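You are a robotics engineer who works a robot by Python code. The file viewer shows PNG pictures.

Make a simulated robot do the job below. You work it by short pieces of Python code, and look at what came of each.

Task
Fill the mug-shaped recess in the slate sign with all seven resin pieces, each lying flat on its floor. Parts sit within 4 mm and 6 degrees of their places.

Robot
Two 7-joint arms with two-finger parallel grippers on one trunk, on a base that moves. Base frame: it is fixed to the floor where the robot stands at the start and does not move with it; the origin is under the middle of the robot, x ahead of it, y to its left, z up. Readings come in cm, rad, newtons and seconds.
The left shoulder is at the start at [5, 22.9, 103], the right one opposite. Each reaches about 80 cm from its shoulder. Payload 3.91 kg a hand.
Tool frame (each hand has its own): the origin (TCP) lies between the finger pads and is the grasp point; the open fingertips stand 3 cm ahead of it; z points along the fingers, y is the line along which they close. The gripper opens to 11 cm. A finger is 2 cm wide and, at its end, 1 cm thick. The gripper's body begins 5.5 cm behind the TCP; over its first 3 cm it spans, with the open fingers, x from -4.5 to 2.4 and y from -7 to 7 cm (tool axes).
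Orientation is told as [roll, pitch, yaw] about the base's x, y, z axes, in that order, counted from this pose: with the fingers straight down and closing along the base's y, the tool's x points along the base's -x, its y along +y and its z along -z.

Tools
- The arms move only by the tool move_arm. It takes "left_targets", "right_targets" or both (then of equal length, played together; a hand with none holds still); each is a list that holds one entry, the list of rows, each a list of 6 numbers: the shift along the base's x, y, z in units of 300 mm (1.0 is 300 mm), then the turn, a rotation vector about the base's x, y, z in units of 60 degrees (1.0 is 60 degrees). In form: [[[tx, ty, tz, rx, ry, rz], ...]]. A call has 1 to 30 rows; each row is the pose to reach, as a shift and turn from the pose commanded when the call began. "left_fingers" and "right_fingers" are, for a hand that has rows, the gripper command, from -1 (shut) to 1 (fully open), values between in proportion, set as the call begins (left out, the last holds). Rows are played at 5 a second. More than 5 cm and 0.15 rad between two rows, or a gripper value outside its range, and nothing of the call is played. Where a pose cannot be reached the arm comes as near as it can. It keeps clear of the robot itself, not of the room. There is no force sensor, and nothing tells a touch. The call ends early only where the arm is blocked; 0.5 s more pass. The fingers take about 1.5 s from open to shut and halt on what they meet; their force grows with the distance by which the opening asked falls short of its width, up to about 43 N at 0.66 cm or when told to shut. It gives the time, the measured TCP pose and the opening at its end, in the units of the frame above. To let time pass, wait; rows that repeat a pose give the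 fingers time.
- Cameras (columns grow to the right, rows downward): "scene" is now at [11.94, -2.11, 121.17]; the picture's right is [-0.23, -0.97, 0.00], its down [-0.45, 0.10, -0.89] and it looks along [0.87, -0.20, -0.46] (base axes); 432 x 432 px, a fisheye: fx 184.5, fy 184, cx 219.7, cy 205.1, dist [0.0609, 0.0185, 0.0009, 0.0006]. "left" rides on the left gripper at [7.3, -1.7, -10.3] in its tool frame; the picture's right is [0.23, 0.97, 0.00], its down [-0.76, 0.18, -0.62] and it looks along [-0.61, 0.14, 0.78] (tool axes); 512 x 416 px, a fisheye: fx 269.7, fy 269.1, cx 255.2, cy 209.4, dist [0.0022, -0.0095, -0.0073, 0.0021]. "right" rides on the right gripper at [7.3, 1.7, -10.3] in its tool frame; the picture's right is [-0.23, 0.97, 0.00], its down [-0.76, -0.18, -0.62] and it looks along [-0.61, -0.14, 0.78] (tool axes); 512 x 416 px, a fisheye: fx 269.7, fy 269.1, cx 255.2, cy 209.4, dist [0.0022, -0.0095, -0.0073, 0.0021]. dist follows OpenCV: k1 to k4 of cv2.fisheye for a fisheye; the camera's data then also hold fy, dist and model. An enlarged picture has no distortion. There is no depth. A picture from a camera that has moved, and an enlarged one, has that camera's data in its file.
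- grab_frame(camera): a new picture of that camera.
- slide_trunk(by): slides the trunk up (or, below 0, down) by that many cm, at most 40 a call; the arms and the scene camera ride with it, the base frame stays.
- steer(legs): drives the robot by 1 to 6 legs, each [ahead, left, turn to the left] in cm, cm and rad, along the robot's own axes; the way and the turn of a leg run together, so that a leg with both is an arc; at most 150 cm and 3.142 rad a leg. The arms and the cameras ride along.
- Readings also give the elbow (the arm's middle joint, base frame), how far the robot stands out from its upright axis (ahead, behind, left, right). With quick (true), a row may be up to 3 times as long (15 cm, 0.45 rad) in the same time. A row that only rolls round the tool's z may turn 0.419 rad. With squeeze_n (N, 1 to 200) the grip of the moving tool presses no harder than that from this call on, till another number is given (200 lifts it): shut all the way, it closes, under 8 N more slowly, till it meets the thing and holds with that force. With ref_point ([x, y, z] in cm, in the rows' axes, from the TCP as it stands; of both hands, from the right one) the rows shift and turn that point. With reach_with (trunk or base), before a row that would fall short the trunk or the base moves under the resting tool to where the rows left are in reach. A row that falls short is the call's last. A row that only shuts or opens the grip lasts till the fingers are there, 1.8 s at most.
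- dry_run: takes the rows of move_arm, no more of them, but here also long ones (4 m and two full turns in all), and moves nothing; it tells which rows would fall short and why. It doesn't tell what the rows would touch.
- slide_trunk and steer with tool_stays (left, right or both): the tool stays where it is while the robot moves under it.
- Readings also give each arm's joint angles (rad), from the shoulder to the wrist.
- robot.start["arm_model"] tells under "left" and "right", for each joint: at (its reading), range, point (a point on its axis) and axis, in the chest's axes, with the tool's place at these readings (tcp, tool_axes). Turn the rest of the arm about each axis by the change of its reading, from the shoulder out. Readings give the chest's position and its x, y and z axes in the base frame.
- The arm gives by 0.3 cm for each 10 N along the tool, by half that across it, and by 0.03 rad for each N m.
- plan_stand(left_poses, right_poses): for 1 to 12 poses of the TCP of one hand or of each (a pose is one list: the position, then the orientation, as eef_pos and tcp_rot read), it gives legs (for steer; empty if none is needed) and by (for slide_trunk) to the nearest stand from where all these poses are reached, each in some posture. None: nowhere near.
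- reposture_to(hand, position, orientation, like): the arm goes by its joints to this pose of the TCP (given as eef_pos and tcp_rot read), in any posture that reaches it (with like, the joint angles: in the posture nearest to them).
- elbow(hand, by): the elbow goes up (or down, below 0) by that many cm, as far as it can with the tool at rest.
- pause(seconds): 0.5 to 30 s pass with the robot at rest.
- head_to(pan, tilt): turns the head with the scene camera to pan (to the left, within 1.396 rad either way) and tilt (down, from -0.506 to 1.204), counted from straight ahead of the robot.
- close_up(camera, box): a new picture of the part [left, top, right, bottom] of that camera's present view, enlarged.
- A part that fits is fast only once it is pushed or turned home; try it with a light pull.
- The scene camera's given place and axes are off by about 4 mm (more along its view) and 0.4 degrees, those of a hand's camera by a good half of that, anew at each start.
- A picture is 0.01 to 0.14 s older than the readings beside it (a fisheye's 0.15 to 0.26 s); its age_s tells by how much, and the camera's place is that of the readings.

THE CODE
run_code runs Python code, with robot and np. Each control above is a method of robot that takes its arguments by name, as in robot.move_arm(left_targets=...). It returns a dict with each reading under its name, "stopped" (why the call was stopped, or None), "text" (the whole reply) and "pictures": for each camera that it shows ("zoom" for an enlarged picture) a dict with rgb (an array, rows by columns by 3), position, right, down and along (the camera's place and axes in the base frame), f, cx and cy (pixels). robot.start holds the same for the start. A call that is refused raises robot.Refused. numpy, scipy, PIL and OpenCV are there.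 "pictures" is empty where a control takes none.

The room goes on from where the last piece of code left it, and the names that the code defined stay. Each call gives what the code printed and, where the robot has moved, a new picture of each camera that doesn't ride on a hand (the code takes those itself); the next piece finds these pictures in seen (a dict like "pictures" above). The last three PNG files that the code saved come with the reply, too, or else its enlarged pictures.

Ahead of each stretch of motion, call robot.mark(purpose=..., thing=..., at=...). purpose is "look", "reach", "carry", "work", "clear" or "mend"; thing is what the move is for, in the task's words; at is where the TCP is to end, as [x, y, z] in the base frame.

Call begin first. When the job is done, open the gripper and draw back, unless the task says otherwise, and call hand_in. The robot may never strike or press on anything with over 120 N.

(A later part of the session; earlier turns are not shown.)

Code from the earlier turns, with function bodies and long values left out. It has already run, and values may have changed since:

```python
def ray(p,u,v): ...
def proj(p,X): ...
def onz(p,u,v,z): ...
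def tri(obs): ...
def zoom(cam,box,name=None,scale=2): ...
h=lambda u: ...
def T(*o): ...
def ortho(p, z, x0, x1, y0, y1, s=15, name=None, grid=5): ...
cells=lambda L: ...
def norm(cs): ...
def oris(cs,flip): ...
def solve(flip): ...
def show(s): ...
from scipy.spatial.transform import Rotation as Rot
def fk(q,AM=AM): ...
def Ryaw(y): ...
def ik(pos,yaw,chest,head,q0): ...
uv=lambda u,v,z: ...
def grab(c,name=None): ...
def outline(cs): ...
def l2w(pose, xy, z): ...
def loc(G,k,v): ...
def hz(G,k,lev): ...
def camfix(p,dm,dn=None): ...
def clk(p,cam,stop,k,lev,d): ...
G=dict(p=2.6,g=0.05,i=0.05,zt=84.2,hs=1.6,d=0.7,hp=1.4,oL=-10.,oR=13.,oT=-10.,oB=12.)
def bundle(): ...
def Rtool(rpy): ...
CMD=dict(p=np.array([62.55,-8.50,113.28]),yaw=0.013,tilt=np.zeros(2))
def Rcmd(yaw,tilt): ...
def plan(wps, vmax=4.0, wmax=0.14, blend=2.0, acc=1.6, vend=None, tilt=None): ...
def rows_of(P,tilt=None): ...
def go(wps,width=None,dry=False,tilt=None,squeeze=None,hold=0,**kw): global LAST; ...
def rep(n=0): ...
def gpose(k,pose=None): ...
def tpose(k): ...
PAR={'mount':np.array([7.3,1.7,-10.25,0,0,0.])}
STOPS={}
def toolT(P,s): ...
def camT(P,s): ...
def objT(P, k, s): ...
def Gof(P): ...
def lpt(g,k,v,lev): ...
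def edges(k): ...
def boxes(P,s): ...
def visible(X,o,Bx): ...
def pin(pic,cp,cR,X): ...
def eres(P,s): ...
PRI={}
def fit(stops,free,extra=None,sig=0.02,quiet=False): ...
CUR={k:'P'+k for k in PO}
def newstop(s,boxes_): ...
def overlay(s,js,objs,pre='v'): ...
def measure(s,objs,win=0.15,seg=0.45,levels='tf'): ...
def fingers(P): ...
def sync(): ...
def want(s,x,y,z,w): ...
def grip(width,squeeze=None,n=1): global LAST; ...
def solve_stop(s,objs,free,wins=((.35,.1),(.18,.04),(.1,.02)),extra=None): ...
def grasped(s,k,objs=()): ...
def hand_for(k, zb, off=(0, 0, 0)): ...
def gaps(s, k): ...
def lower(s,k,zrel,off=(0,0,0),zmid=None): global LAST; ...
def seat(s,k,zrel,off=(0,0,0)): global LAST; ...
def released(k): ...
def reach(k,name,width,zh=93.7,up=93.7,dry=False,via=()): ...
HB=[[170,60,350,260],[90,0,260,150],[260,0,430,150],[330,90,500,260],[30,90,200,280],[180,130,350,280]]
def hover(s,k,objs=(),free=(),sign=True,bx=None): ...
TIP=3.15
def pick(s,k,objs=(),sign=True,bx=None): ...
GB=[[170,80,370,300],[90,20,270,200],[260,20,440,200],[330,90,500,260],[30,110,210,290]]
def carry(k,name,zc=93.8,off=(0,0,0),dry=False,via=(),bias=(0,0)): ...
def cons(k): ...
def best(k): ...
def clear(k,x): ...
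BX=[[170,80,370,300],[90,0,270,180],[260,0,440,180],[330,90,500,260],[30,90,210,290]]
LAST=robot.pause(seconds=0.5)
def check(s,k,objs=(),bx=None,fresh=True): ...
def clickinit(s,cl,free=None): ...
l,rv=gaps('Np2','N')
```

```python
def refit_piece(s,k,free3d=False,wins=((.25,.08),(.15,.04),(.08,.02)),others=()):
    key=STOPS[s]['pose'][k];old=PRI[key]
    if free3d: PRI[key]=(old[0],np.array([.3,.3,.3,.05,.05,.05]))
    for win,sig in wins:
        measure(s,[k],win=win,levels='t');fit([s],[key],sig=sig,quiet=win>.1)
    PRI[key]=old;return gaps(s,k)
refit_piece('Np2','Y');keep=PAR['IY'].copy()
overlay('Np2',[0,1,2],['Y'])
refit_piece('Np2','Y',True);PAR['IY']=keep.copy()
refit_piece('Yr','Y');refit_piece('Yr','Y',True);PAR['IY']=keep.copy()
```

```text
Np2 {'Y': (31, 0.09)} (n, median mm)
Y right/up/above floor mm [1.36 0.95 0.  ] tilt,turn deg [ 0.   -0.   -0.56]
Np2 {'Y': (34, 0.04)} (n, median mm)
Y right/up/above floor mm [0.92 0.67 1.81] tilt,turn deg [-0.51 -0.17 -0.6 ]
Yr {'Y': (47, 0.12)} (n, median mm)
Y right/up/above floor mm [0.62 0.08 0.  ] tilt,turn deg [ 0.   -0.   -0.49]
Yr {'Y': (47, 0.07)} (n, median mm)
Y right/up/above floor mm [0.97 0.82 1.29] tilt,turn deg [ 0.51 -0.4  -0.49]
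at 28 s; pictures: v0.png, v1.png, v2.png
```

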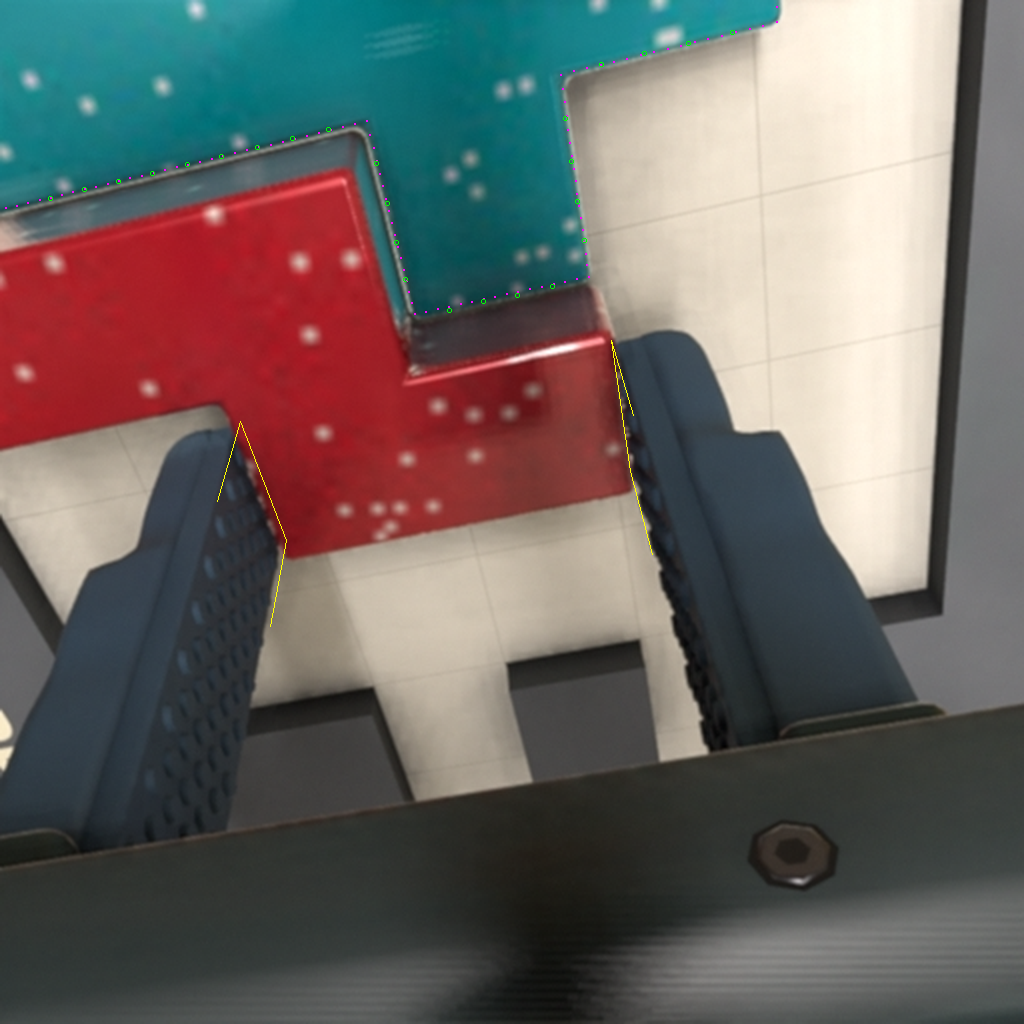

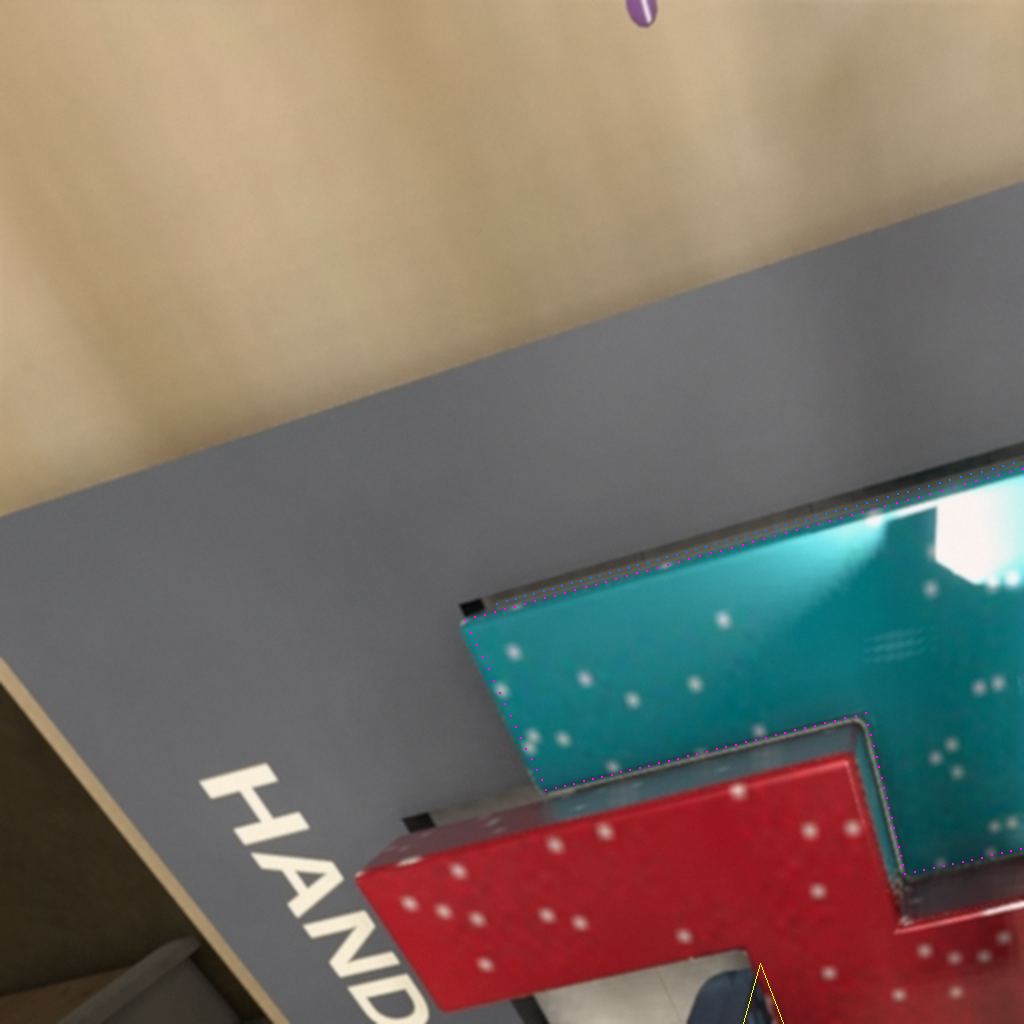

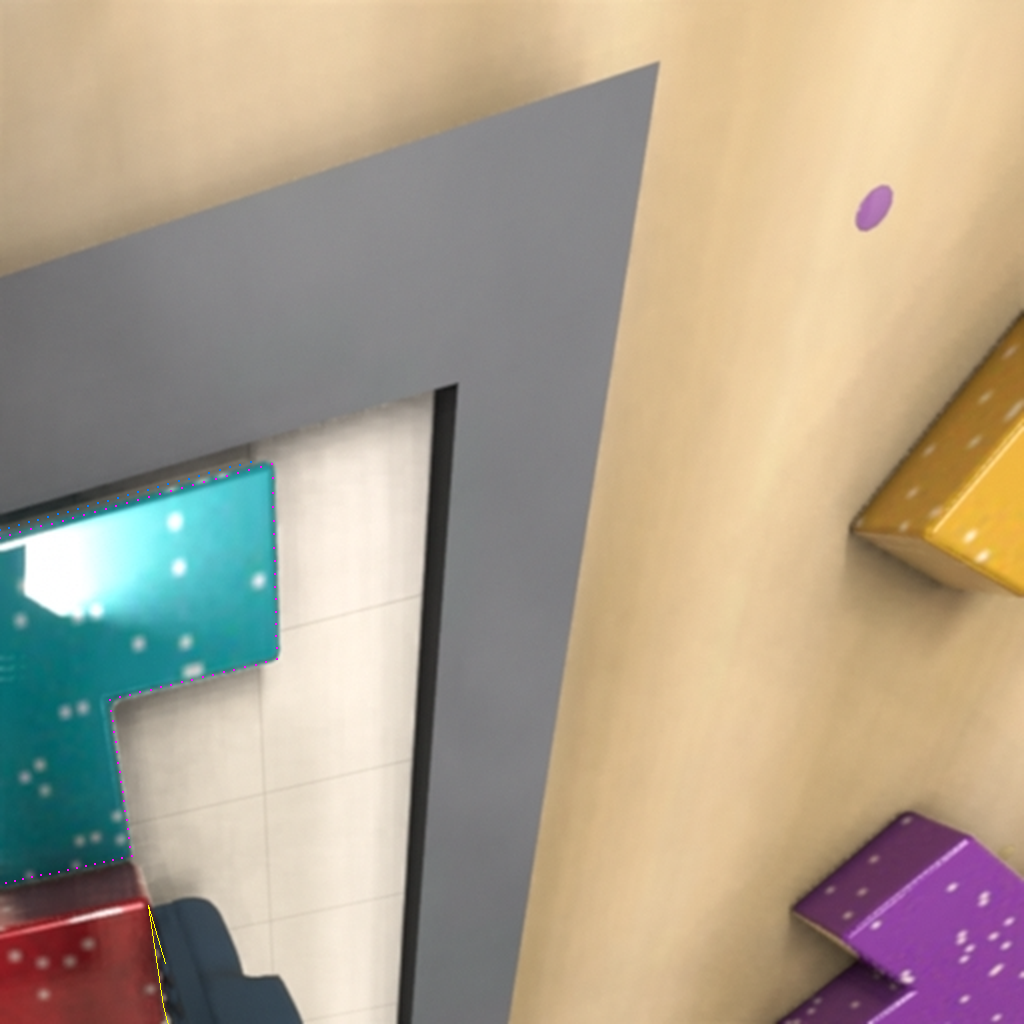

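```python
PRI['hs']=(np.array([2.1]),np.array([.3]));PRI['hp']=(np.array([1.4]),np.array([.3]));PRI['zt']=(np.array([84.9]),np.array([.5]))
PAR['hs']+=.15;PAR['hp']+=.15;PAR['zt']-=.15;PAR['HN'][2]-=.15;PAR['HY'][2]-=.15;PRI['HN'][0][2]-=.15;PRI['HY'][0][2]-=.15
PAR['IY']=np.array([.095,.075,0,0,0,-.0095]);STOPS['Ng']['pose']['N']='QN'
for s,o in[('Yr',['S','Y']),('Np2',['S','Y','N'])]: measure(s,o,win=.08)
ss=['A','Yh','Yg','Yr','Nh2','Ng','Np2']
fit(ss,['T'+s for s in ss]+['PS','PY','QY','IY','PN','QN','HN','PV','mount','zt','hs','p','g','i','d','hp','oL','oR','oT','oB'],extra=fingers,sig=.015)
for k in ['PS','IY','HN','mount','zt','hs','p','g','i','d','hp']: print(k,PAR[k])
for s in ss: print(s,PAR['T'+s]-STOPS[s]['read'],PAR['T'+s]-STOPS[s]['cmd'])
sync();ZT=G['zt']+G['hs'];ZF=ZT-G['d'];print(ZT,ZF,'tip',PAR['TYr'][2]-ZT,'N bottom below tcp at grasp',PAR['TNg'][2]-G['zt'])
l,rv=gaps('Np2','N');off=best('N');clear('N',np.r_[l[:2],rv[2]])
```

```text
A {'S': (334, 0.05), 'Y': (49, 0.18), 'N': (55, 0.1), 'V': (48, 0.09)} (n, median mm)
Yh {'S': (300, 0.03), 'Y': (55, 0.03)} (n, median mm)
Yg {'S': (157, 0.02), 'Y': (34, 0.02)} (n, median mm)
Yr {'S': (208, 0.03), 'Y': (45, 0.05)} (n, median mm)
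Nh2 {'S': (43, 0.02), 'N': (55, 0.03), 'V': (33, 0.04)} (n, median mm)
Ng {'S': (20, 0.02), 'V': (31, 0.02), 'N': (47, 0.03)} (n, median mm)
Np2 {'S': (227, 0.02), 'Y': (55, 0.05), 'N': (47, 0.03)} (n, median mm)
PS [ 71.4742 -29.5263   0.      -0.       0.      -0.2141]
IY [ 0.0973  0.0728 -0.     -0.     -0.     -0.0067]
HN [-1.729  -2.3314 -4.0267 -0.0008  0.0012  1.5696]
mount [  7.3899   1.6769 -10.1716  -0.0002  -0.0009   0.0036]
zt [84.8681]
hs [2.1339]
p [2.599]
g [0.0181]
i [0.0801]
d [0.7849]
hp [1.4446]
A [-0.0959 -0.0702 -0.011   0.0003 -0.0015 -0.0001] [-0.0459 -0.0402 -0.021   0.0003 -0.0005 -0.0001]
Yh [ 0.0741  0.315   0.0549 -0.0015 -0.0006  0.0103] [0.0911 0.0352 0.0449 0.0034 0.0003 0.0098]
Yg [ 0.0121 -0.0691 -0.0114 -0.0003 -0.001  -0.0007] [ 0.0649 -0.033  -0.0492  0.0025  0.0004  0.0013]
Yr [ 0.04   -0.0644  0.0188  0.0003  0.0007  0.0005] [ 0.0002 -0.1457  0.3764  0.0032  0.      0.003 ]
Nh2 [ 0.0154  0.0408 -0.0339  0.001  -0.0005 -0.0009] [-0.0204  0.0574  0.0261 -0.0025 -0.0023 -0.0007]
Ng [0.0559 0.0454 0.0066 0.0004 0.0013 0.0001] [-0.0668  0.0301 -0.0023 -0.0023 -0.0001  0.0002]
Np2 [-0.0061  0.1551  0.0069  0.0003  0.0003 -0.    ] [ 0.1337  0.0034 -0.0018 -0.0043 -0.0018  0.0018]
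87.00198882196749 86.21713209861073 tip 3.1768449462089166 N bottom below tcp at grasp 4.0584577834293185
N right/up/above floor mm [-0.48  1.62 16.2 ] tilt,turn deg [ 0.11 -0.15  0.09]
best N [0.15 0.13] -0.11
  clearance mm {'wall-down': 0.96, 'wall-left': 0.87, 'Y-left': 0.77, 'Y-up': 2.03}
  clearance mm {'wall-down': 2.41, 'wall-left': 0.39, 'Y-left': -0.03, 'Y-up': 0.54}
at 28 s; pictures: none, as the robot has not moved
```

```python
def lower(s,k,zs,off=(0,0,0),hold=2):
    # shift to the wanted place, then through the heights zs (piece bottom above the floor)
    global LAST
    l,rv=gaps(s,k);ts,Rs=objT(PAR,'S',s);t,R=objT(PAR,k,s);T_=PAR['T'+s]
    dw=off[2]-rv[2];d=Rs@(np.array([off[0],off[1],0])-l)
    arm=t-T_[:3];d=d-(Rot.from_euler('z',dw).apply(arm)-arm)
    p=CMD['p']+d;w=CMD['yaw']+dw
    P=np.array([[p[0],p[1],p[2]+z,w] for z in list(zs)+[zs[-1]]*hold])
    LAST=robot.move_arm(right_targets=[rows_of(P)]);CMD['p']=P[-1,:3].copy();CMD['yaw']=w;rep(len(P))
def check(s,k,objs=(),bx=None,pre=None):
    newstop(s,BX if bx is None else bx);ls=STOPS['_last'];STOPS['_last']=s
    PAR['T'+s][:3]+=(PAR['T'+ls]-STOPS[ls]['read'])[:3] if pre is None else pre
    solve_stop(s,['S',k,*objs],['T'+s]+([CUR[k]] if CUR[k][0]=='I' else []),wins=((.22,.08),(.14,.04)))
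    solve_stop(s,['S',k,*objs],['T'+s,CUR[k],*[CUR[o] for o in objs]],wins=((.12,.025),(.08,.015)))
    if CUR[k][0]=='H': print('slip',PAR['H'+k]-PRI['H'+k][0])
    for o in objs:
        if CUR[o][0]=='I': gaps(s,o)
    l,rv=gaps(s,k);clear(k,np.r_[l[:2],rv[2]]);return l,rv
PRI['HN']=(PAR['HN'].copy(),PRI['HN'][1]);PRI['IY']=(PAR['IY'].copy(),np.array([.05,.05,1e-3,1e-4,1e-4,.01]))
lower('Np2','N',[1.62,1.4,1.05],off)
check('Nm','N',['Y']);overlay('Nm',[0],['S','N','Y'])
```

```text
N right/up/above floor mm [-0.48  1.62 16.2 ] tilt,turn deg [ 0.11 -0.15  0.09]
rows 5 stopped None t 29.4 cmd [ 71.57 -28.43  91.31] -102.41 | read [71.61, -28.49, 91.47] [   0.      0.   -102.39] w 5.03
  q [-0.03, 1.534, 0.325, 2.199, -1.424, 1.831, -0.7] elbow uvz [ 56.1 -32.8 102.1] chest [39.86, 9.23, 102.86]
Nm {'S': (222, 0.02), 'N': (47, 0.05), 'Y': (40, 0.07)} (n, median mm)
true-cmd [ 0.0862 -0.0165  0.0494 -0.0011 -0.0001 -0.0002] true-read [ 0.0503  0.0483 -0.1123 -0.0011 -0.0001 -0.0006]
Nm {'S': (222, 0.02), 'N': (47, 0.03), 'Y': (44, 0.04)} (n, median mm)
true-cmd [ 0.0877 -0.0141  0.0494 -0.0017  0.0001 -0.0003] true-read [ 0.0517  0.0506 -0.1123 -0.0017  0.0001 -0.0008]
slip [ 0.0055 -0.0115 -0.0057  0.0011 -0.0003  0.0001]
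Y right/up/above floor mm [0.99 0.76 0.  ] tilt,turn deg [-0.   -0.   -0.36]
N right/up/above floor mm [ 0.34 -0.45 11.05] tilt,turn deg [ 0.03 -0.05 -0.23]
  clearance mm {'wall-down': 0.37, 'wall-left': 0.95, 'Y-left': 1.05, 'Y-up': 2.67}
at 29 s; pictures: scene, v0.png
```

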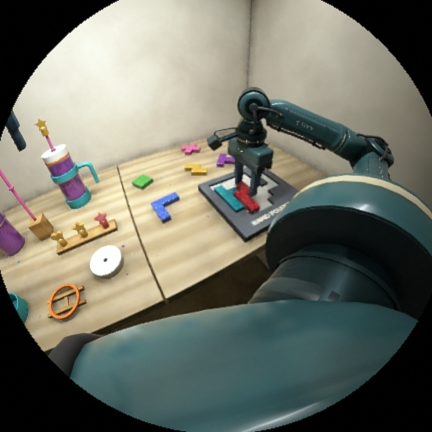

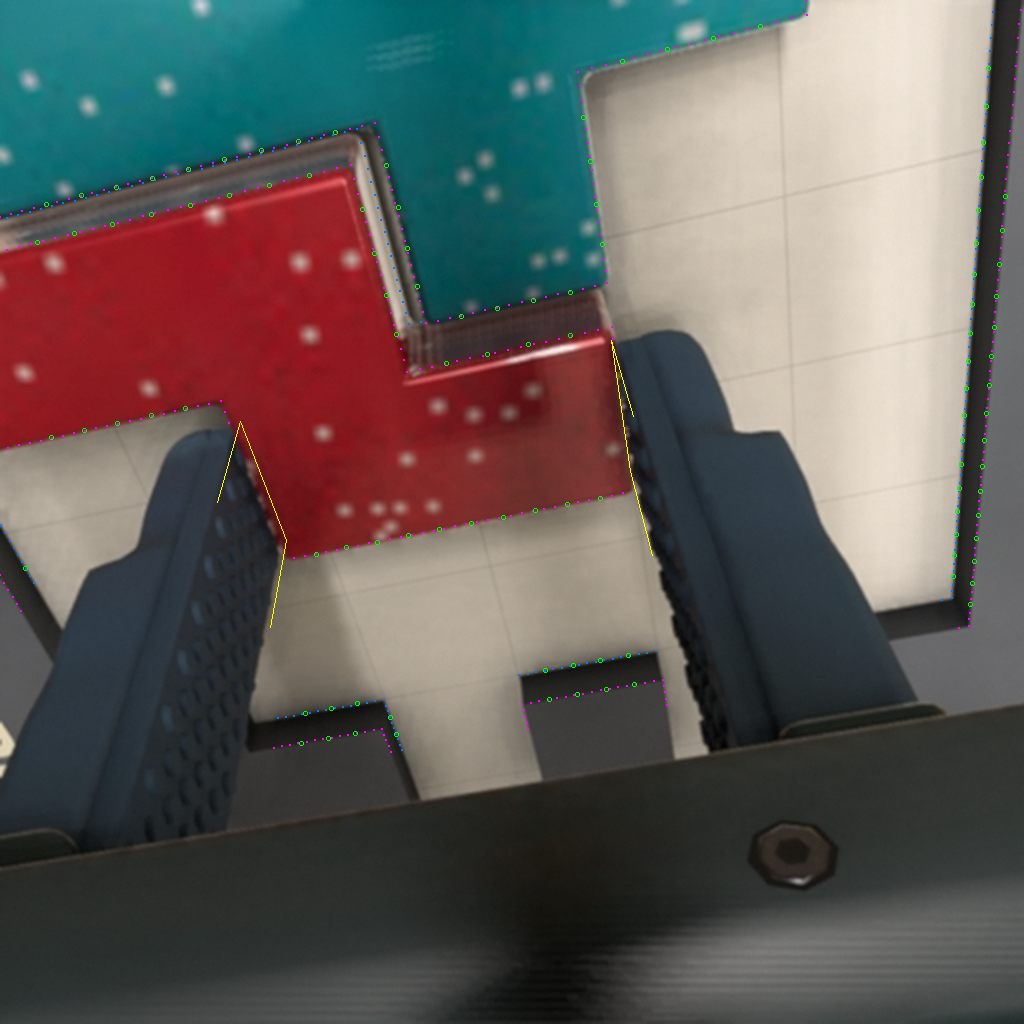

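```python
off=np.array([.02,.02,-.002])
lower('Nm','N',[1.0,.7,.35,.03],off,hold=1)
l,rv=check('Nd','N',['Y']);overlay('Nd',[0],['S','N','Y'])
```

```text
N right/up/above floor mm [ 0.34 -0.45 11.05] tilt,turn deg [ 0.03 -0.05 -0.23]
rows 5 stopped None t 30.5 cmd [ 71.65 -28.42  90.23] -102.30 | read [71.67, -28.54, 90.33] [   0.     -0.06 -102.39] w 5.03
  q [-0.042, 1.52, 0.307, 2.204, -1.454, 1.813, -0.702] elbow uvz [ 56.  -32.5 101.9] chest [39.85, 9.26, 102.87]
Nd {'S': (208, 0.06), 'N': (47, 0.05), 'Y': (55, 0.07)} (n, median mm)
true-cmd [ 0.1157  0.0143  0.1574 -0.0017 -0.0029 -0.0023] true-read [ 0.0908  0.1323  0.0611 -0.0007 -0.0031 -0.0007]
Nd {'S': (208, 0.04), 'N': (46, 0.04), 'Y': (55, 0.04)} (n, median mm)
true-cmd [ 0.1124  0.0192  0.1511 -0.0018 -0.0038 -0.0025] true-read [ 0.0876  0.1371  0.0548 -0.0008 -0.0041 -0.001 ]
slip [ 0.0083 -0.015  -0.0115  0.0017  0.0006 -0.0001]
Y right/up/above floor mm [ 0.88  0.9  -0.  ] tilt,turn deg [ 0.  -0.  -0.4]
N right/up/above floor mm [-0.23  0.53  1.18] tilt,turn deg [ 0.29  0.05 -0.26]
  clearance mm {'wall-down': 1.35, 'wall-left': 0.35, 'Y-left': 0.61, 'Y-up': 1.81}
at 31 s; pictures: scene, v0.png
```

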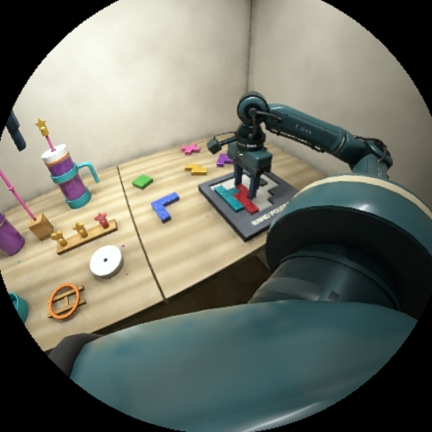

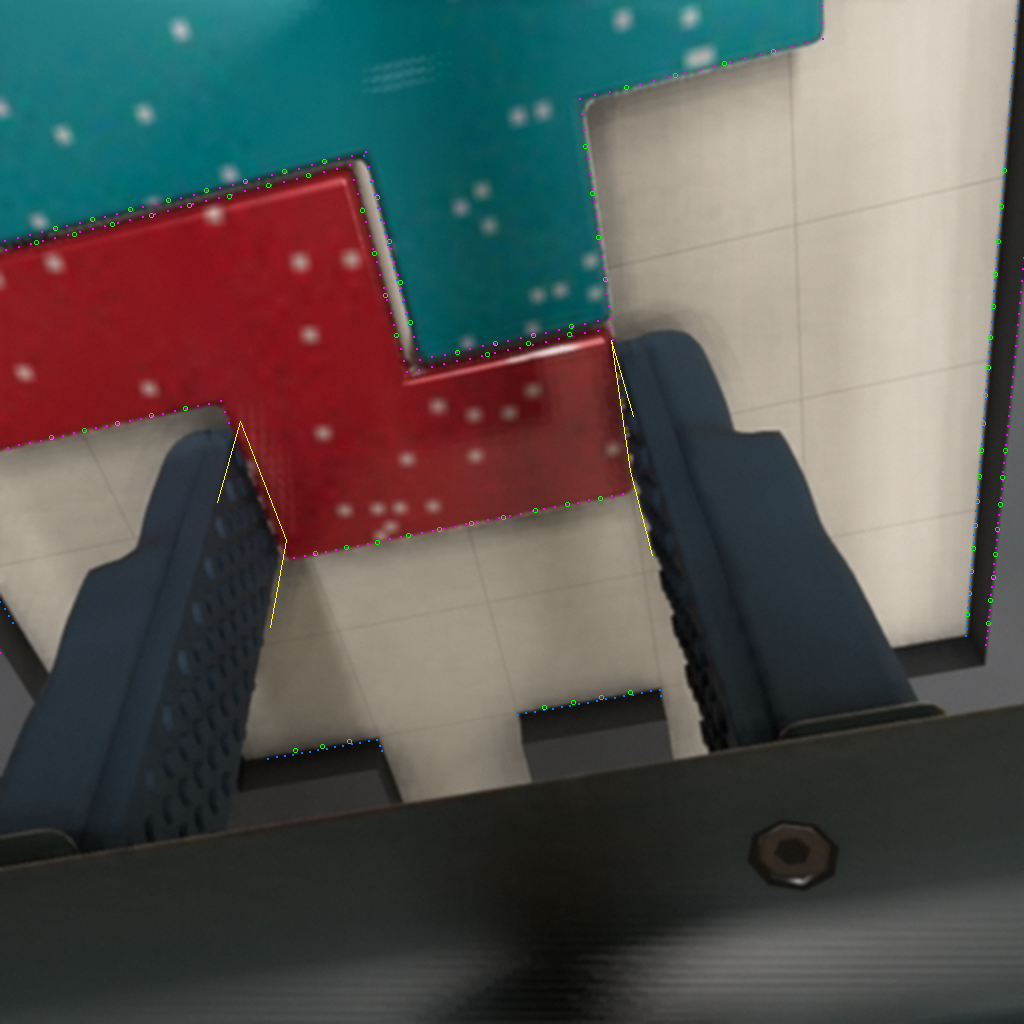

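```python
def released(k,l=None,rv=None):
    x=np.zeros(6) if l is None else np.r_[l[:2],0,0,0,rv[2]]
    PAR['I'+k]=x;PRI['I'+k]=(x.copy(),np.array([.06,.06,1e-3,1e-4,1e-4,.012]));CUR[k]='I'+k
def reach(k,name,width=None,zh=93.7,up=93.7,dry=False,via=()):
    x,y,w=gpose(k)
    if not dry: robot.mark(purpose='reach',thing=name,at=[float(x),float(y),float(G['zt']+TIP+.85)])
    go([(*CMD['p'][:2],up,CMD['yaw']),*via,(x,y,zh,w)],dry=dry,width=width,vmax=4,acc=1.5,vend=1.0,hold=2,blend=1.5)
def hover(s,k,objs=(),sign=True,bx=None):
    newstop(s,HB if bx is None else bx);PAR['T'+s][:2]+=[.04,.04]
    PRI['P'+k]=(PAR['P'+k].copy(),np.array([1,1,1e-4,1e-5,1e-5,.1]));old=PAR['P'+k].copy()
    solve_stop(s,[k],['P'+k],wins=((.6,.2),(.4,.1),(.2,.05)))
    solve_stop(s,(['S'] if sign else [])+[k,*objs],['T'+s,'P'+k,*[CUR[o] for o in objs]],wins=((.2,.05),(.14,.03),(.1,.02)))
    print(k,'pose',PAR['P'+k],'change',PAR['P'+k]-old);sync();STOPS['_last']=s
    for o in objs:
        if CUR[o][0]=='I': gaps(s,o)
TIP=3.18
robot.mark(purpose='clear',thing='red resin piece',at=[*map(float,CMD['p'][:2]),93.7])
grip(7.0);released('N',l,rv)
check('Nr','N',['Y'])
reach('Z','yellow resin piece',dry=True)
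```

```text
rows 1 stopped None t 31.3 cmd [ 71.65 -28.42  90.23] -102.30 | read [71.79, -28.49, 90.08] [   0.     -0.06 -102.39] w 7.04
  q [-0.045, 1.517, 0.305, 2.208, -1.459, 1.813, -0.702] elbow uvz [ 56.2 -32.7 101.7] chest [39.86, 9.24, 102.86]
Nr {'S': (189, 0.03), 'N': (55, 0.17), 'Y': (55, 0.06)} (n, median mm)
true-cmd [ 0.1038  0.0168 -0.154  -0.0021 -0.0001 -0.0021] true-read [-0.041   0.0848 -0.0003 -0.0011 -0.0004 -0.0005]
Nr {'S': (191, 0.04), 'N': (55, 0.13), 'Y': (55, 0.03)} (n, median mm)
true-cmd [ 0.086   0.0186 -0.1461 -0.0026 -0.0018 -0.0021] true-read [-0.0589  0.0865  0.0075 -0.0016 -0.002  -0.0006]
Y right/up/above floor mm [0.95 0.73 0.  ] tilt,turn deg [ 0.   -0.   -0.37]
N right/up/above floor mm [-0.3   0.18  0.  ] tilt,turn deg [-0.   -0.    0.08]
  clearance mm {'wall-down': 0.98, 'wall-left': 0.57, 'Y-left': 0.19, 'Y-up': 1.99}
22 every row is in reach
at 31 s; pictures: scene, 140_zoom.png, 141_zoom.png, 142_zoom.png
```

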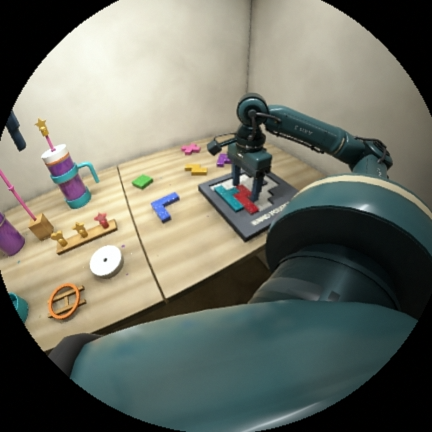

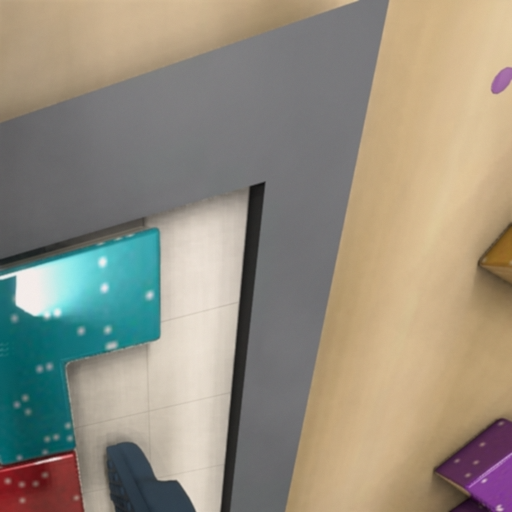

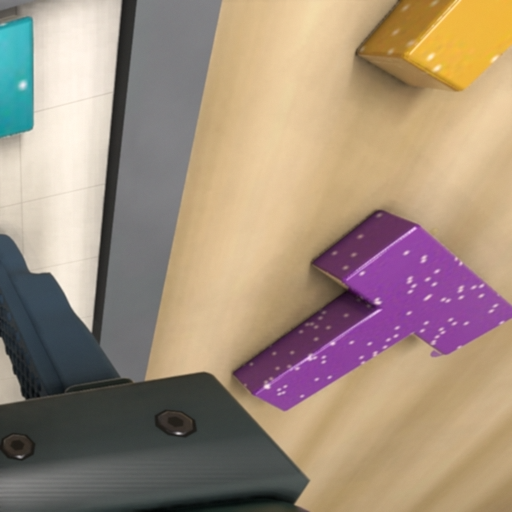

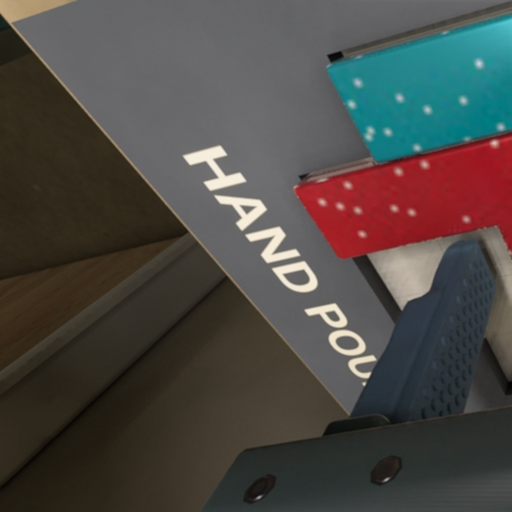

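```python
keep={k:PAR['I'+k].copy() for k in 'YN'}
refit_piece('Nr','N',True,wins=((.15,.04),(.08,.02)));refit_piece('Nr','Y',True,wins=((.15,.04),(.08,.02)))
overlay('Nr',[0,4],['S','N','Y'])
for k in keep: PAR['I'+k]=keep[k]
zoom('scene',[205,170,275,225],'s1')
```

```text
Nr {'N': (55, 0.12)} (n, median mm)
N right/up/above floor mm [0.13 0.12 0.21] tilt,turn deg [-0.17 -2.36  0.13]
Nr {'Y': (55, 0.03)} (n, median mm)
Y right/up/above floor mm [1.06 0.73 0.03] tilt,turn deg [ 0.03 -0.46 -0.36]
at 31 s; pictures: v0.png, v4.png, s1.png
```

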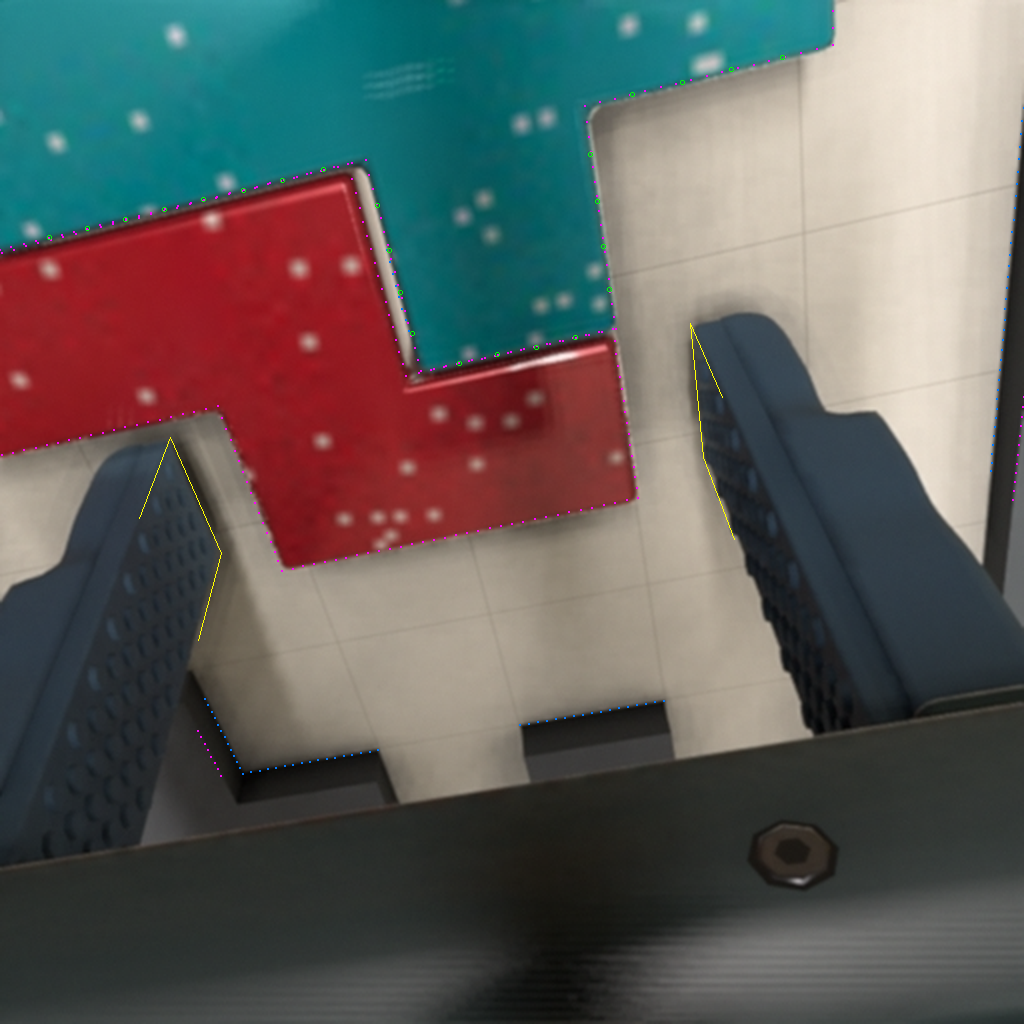

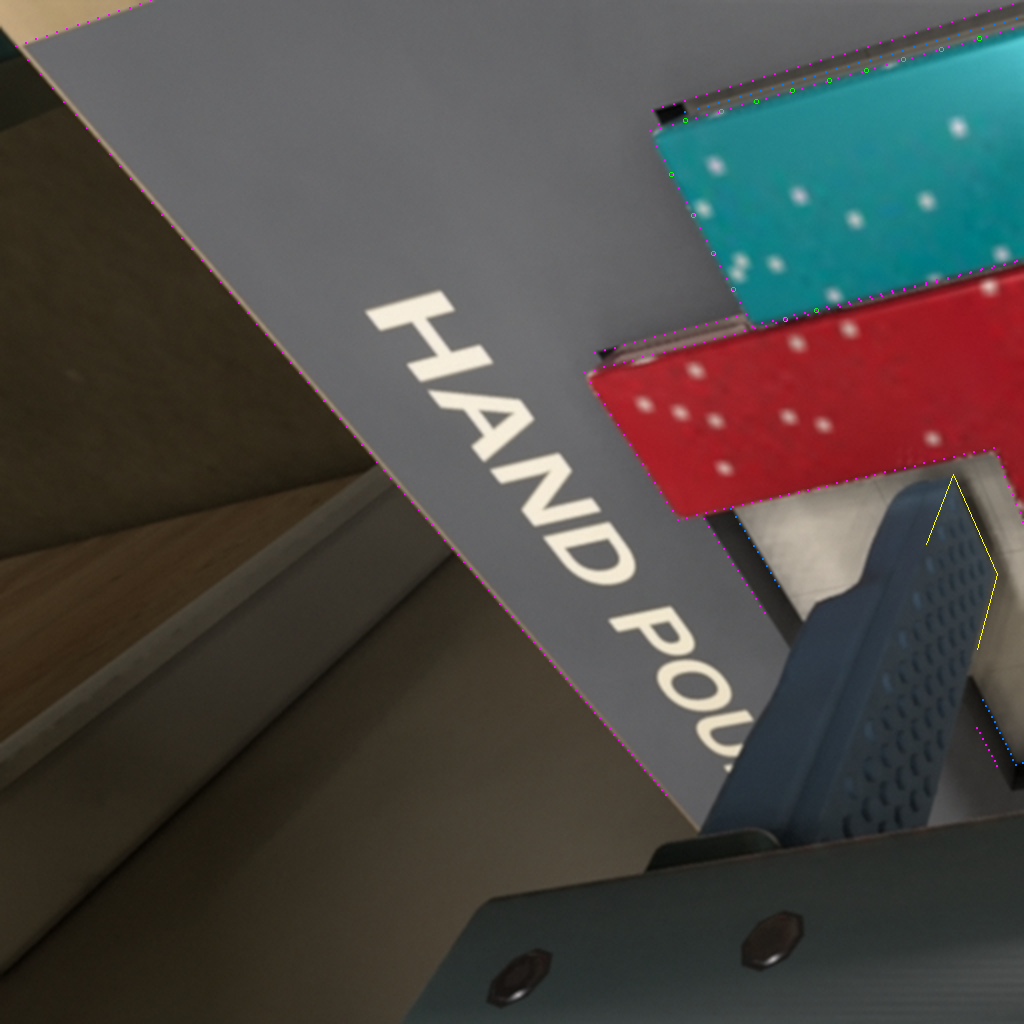

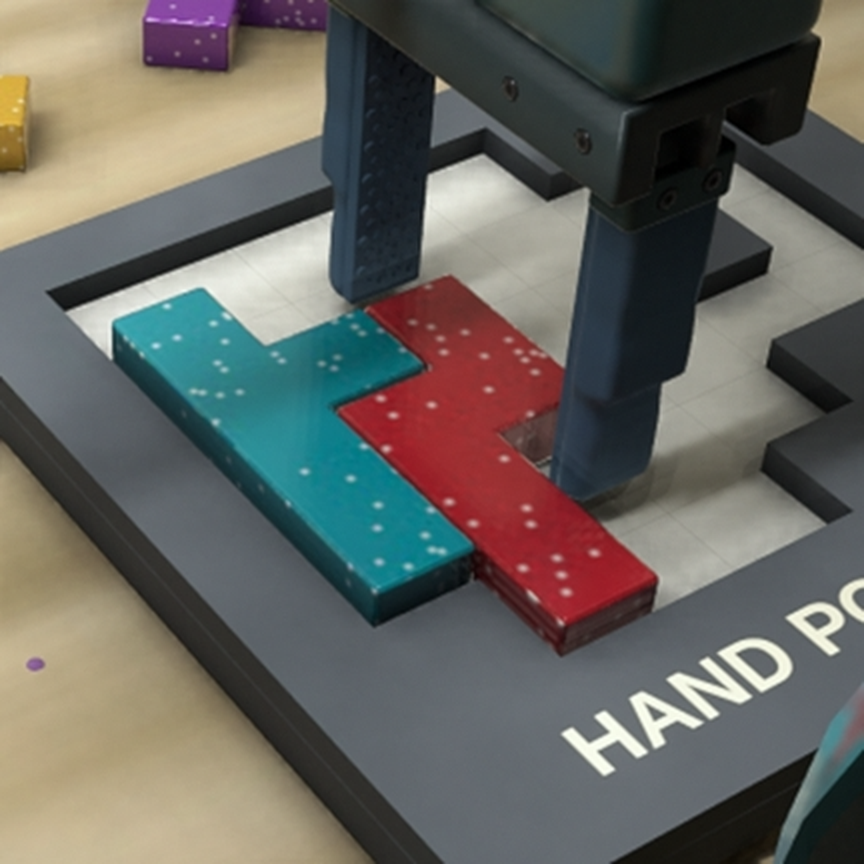

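```python
PAR['IN']=np.array([-.01,.02,0,0,0,0.]);PRI['IN']=(PAR['IN'].copy(),PRI['IN'][1])
reach('Z','yellow resin piece')
grab('right','r')
hover('Zh','Z',['T'],sign=True);overlay('Zh',[0],['S','Z','T'])
```

```text
rows 22 stopped None t 35.8 cmd [ 93.59 -27.83  93.7 ] -225.61 | read [93.43, -27.89, 93.55] [  0.17  -0.17 134.24] w 7.04
  q [-0.829, 2.431, 0.564, 1.274, -0.902, 1.351, 1.016] elbow uvz [ 70.1 -17.5 118.3] chest [39.88, 9.16, 103.15]
Zh {'Z': (36, 0.22)} (n, median mm)
true-cmd [-0.1153 -0.0178 -0.15    0.0001  0.0042 -0.0025] true-read [0.04 0.04 0.   0.   0.   0.  ]
Zh {'S': (110, 0.06), 'Z': (36, 0.11), 'T': (43, 0.06)} (n, median mm)
true-cmd [-0.0996 -0.0722 -0.0463  0.0008  0.0047 -0.002 ] true-read [ 0.0558 -0.0144  0.1037  0.0007  0.0004  0.0005]
Z pose [ 91.714  -27.7238  -0.       0.       0.      -0.8037] change [ 0.0572 -0.0041 -0.      0.      0.     -0.0076]
at 36 s; pictures: scene, r.png, v0.png
```

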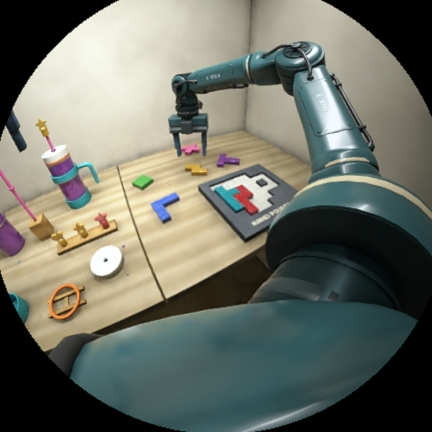

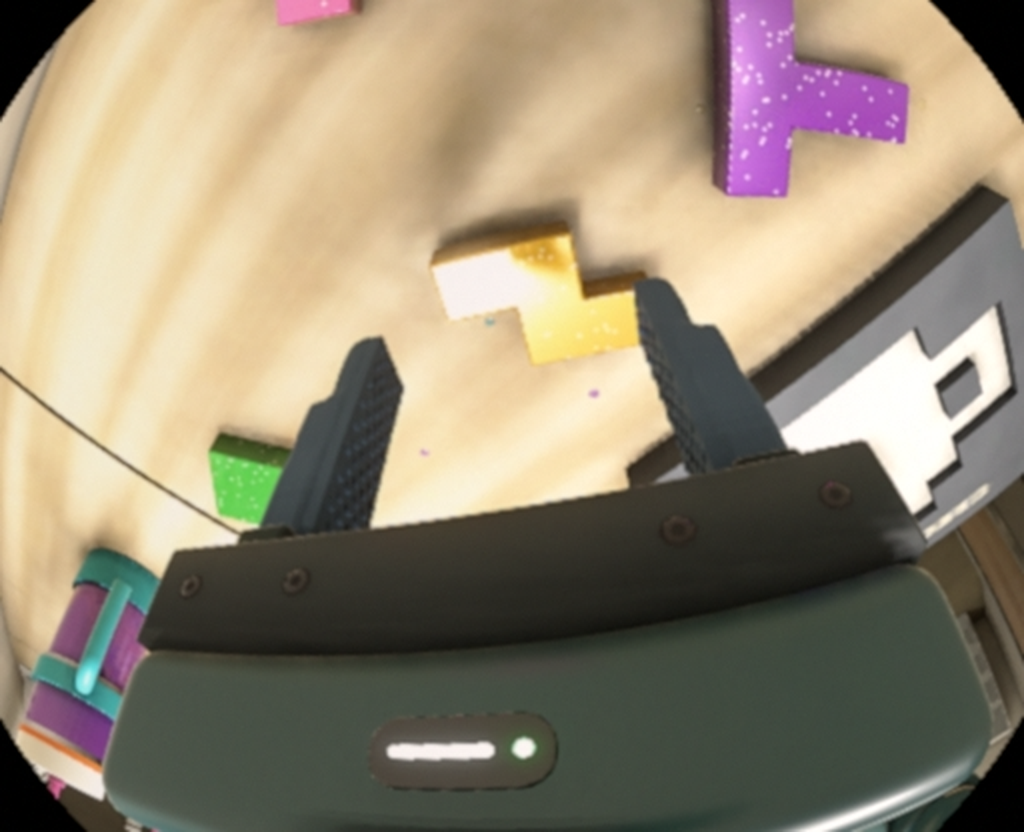

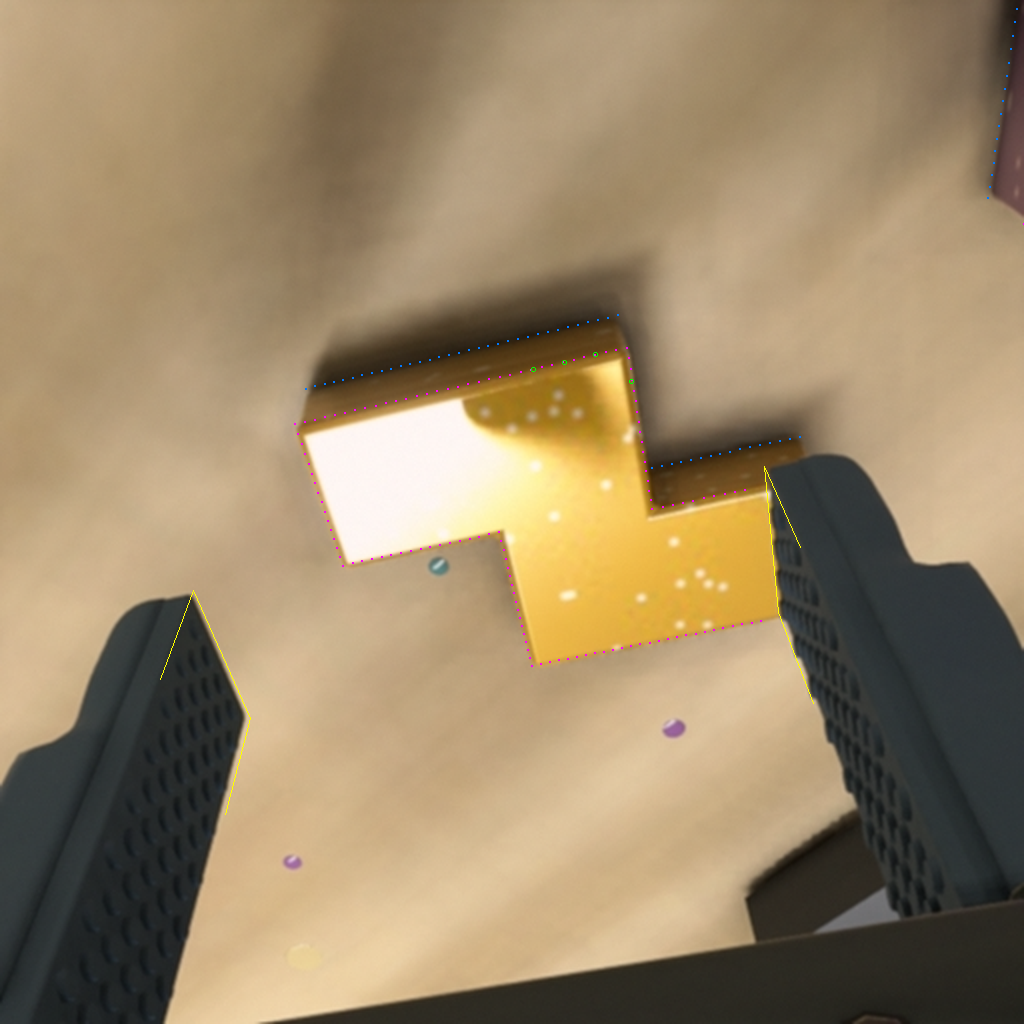

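```python
def pick(s,k,objs=(),sign=True,bx=None):
    x,y,w=gpose(k);tg=want(s,x,y,G['zt']+TIP+.85,w)
    go([tg],vmax=2.5,acc=1.0);grip(0,squeeze=20)
    s2=k+'g';newstop(s2,GB if bx is None else bx);PAR['T'+s2]=STOPS[s2]['read']+(PAR['T'+s]-STOPS[s]['read']);PRI['T'+s2]=(PAR['T'+s2].copy(),np.r_[[.08]*3,[.0012]*3])
    grasped(s2,k,(['S'] if sign else [])+list(objs));STOPS['_last']=s2
def carry(k,name,zc=94.,off=(0,0,0),dry=False,via=(),bias=(0,0)):
    tg=hand_for(k,ZF+1.5+.3,off);tg=(tg[0]+bias[0],tg[1]+bias[1],tg[2],tg[3])
    if not dry: robot.mark(purpose='carry',thing=name,at=[float(v) for v in hand_for(k,ZF+.1)[:3]])
    go([(*CMD['p'][:2],zc,CMD['yaw']),*via,(tg[0],tg[1],zc,tg[3]),tg],vmax=3.5,acc=1.3,vend=.7,hold=2,dry=dry,blend=1.5)
pick('Zh','Z',['T']);overlay('Zg',[0],['S','Z','T'])
off=best('Z');carry('Z','yellow resin piece',off=off,dry=True)
```

```text
rows 4 stopped None t 37.0 cmd [ 93.74 -27.78  88.94] -225.93 | read [93.75, -27.87, 88.91] [  0.06  -0.23 134.3 ] w 7.04
  q [-0.906, 2.426, 0.541, 1.304, -0.918, 1.241, 1.025] elbow uvz [ 71.  -17.3 116.2] chest [39.88, 9.16, 103.15]
rows 1 stopped None t 38.8 cmd [ 93.74 -27.78  88.94] -225.93 | read [93.75, -27.89, 88.88] [  0.23  -0.17 133.67] w 5.01
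  q [-0.908, 2.429, 0.539, 1.3, -0.916, 1.241, 1.031] elbow uvz [ 71.2 -17.1 116.4] chest [39.88, 9.16, 103.15]
Zg {'S': (19, 0.04), 'T': (31, 0.07), 'Z': (22, 0.07)} (n, median mm)
true-cmd [ 0.0222 -0.1542 -0.1148  0.0002  0.005  -0.005 ] true-read [ 0.0133 -0.0429 -0.0503  0.0008  0.      0.0019]
moved by [0.0421 0.0063 0.     0.     0.     0.0059] held [ 1.53    1.2866 -3.9715 -0.0034  0.0036  3.1505] tip above bottom 0.9715247325371723
best Z [ 0.27 -0.06] -0.04
  clearance mm {'wall-up': 0.87, 'Y-down': 0.77, 'Y-left': 0.66, 'N-down': 1.37, 'wall-left': 1.1}
12 every row is in reach
at 39 s; pictures: scene, v0.png
```

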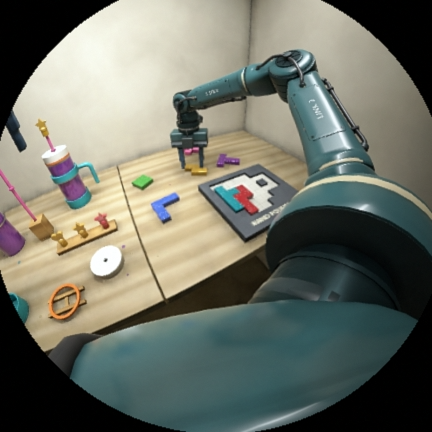

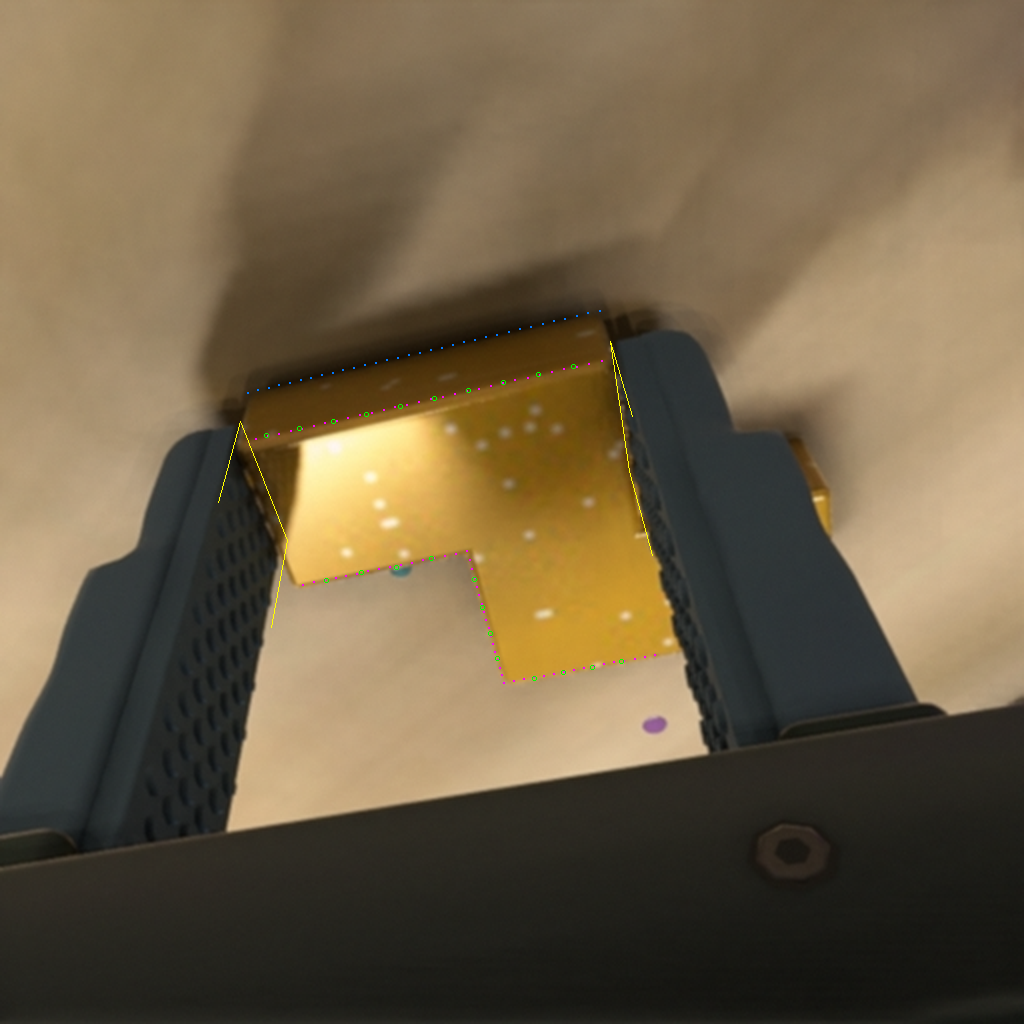

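```python
carry('Z','yellow resin piece',off=off)
BX=[[180,110,370,300],[90,20,270,200],[260,20,440,200],[330,110,500,280],[30,110,210,290]]
grab('right','r')
l,rv=check('Zp','Z',['Y','N'],pre=np.array([.03,.03,0]));off=best('Z');overlay('Zp',[0,3],['S','Z','Y','N'])
```

```text
rows 12 stopped None t 41.3 cmd [ 79.15 -25.93  91.99] -192.82 | read [79.03, -26.07, 91.98] [ -0.11  -0.06 166.9 ] w 5.01
  q [-0.415, 2.058, 0.424, 1.97, -1.169, 1.372, 0.803] elbow uvz [ 60.8 -27.4 116.2] chest [39.87, 9.18, 103.06]
Zp {'S': (169, 0.04), 'Z': (22, 0.23), 'Y': (13, 0.1), 'N': (5, 0.96)} (n, median mm)
true-cmd [ 0.0024 -0.0306 -0.0333  0.0025  0.0012 -0.0047] true-read [ 0.1194  0.1085 -0.0246  0.0003  0.0006  0.0002]
Zp {'S': (170, 0.02), 'Z': (22, 0.07), 'Y': (13, 0.03), 'N': (5, 0.03)} (n, median mm)
true-cmd [ 0.0041 -0.032  -0.0358  0.003   0.0025 -0.0045] true-read [ 0.1211  0.1071 -0.0272  0.0009  0.002   0.0004]
slip [-0.0146 -0.0122  0.0216 -0.0005 -0.0074  0.0016]
Y right/up/above floor mm [1.02 0.01 0.  ] tilt,turn deg [ 0.  -0.  -0.4]
N right/up/above floor mm [-0.59  1.42 -0.  ] tilt,turn deg [-0.   -0.    0.05]
Z right/up/above floor mm [ 0.29  0.01 17.88] tilt,turn deg [-0.39  0.37 -0.2 ]
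  clearance mm {'wall-up': 0.68, 'Y-down': 1.67, 'Y-left': 0.58, 'N-down': 0.09, 'wall-left': 1.12}
best Z [0.28 0.18] 0.36
  clearance mm {'wall-up': 0.57, 'Y-down': 1.46, 'Y-left': 0.57, 'N-down': 0.5, 'wall-left': 0.95}
at 41 s; pictures: scene, r.png, v0.png, v3.png
```

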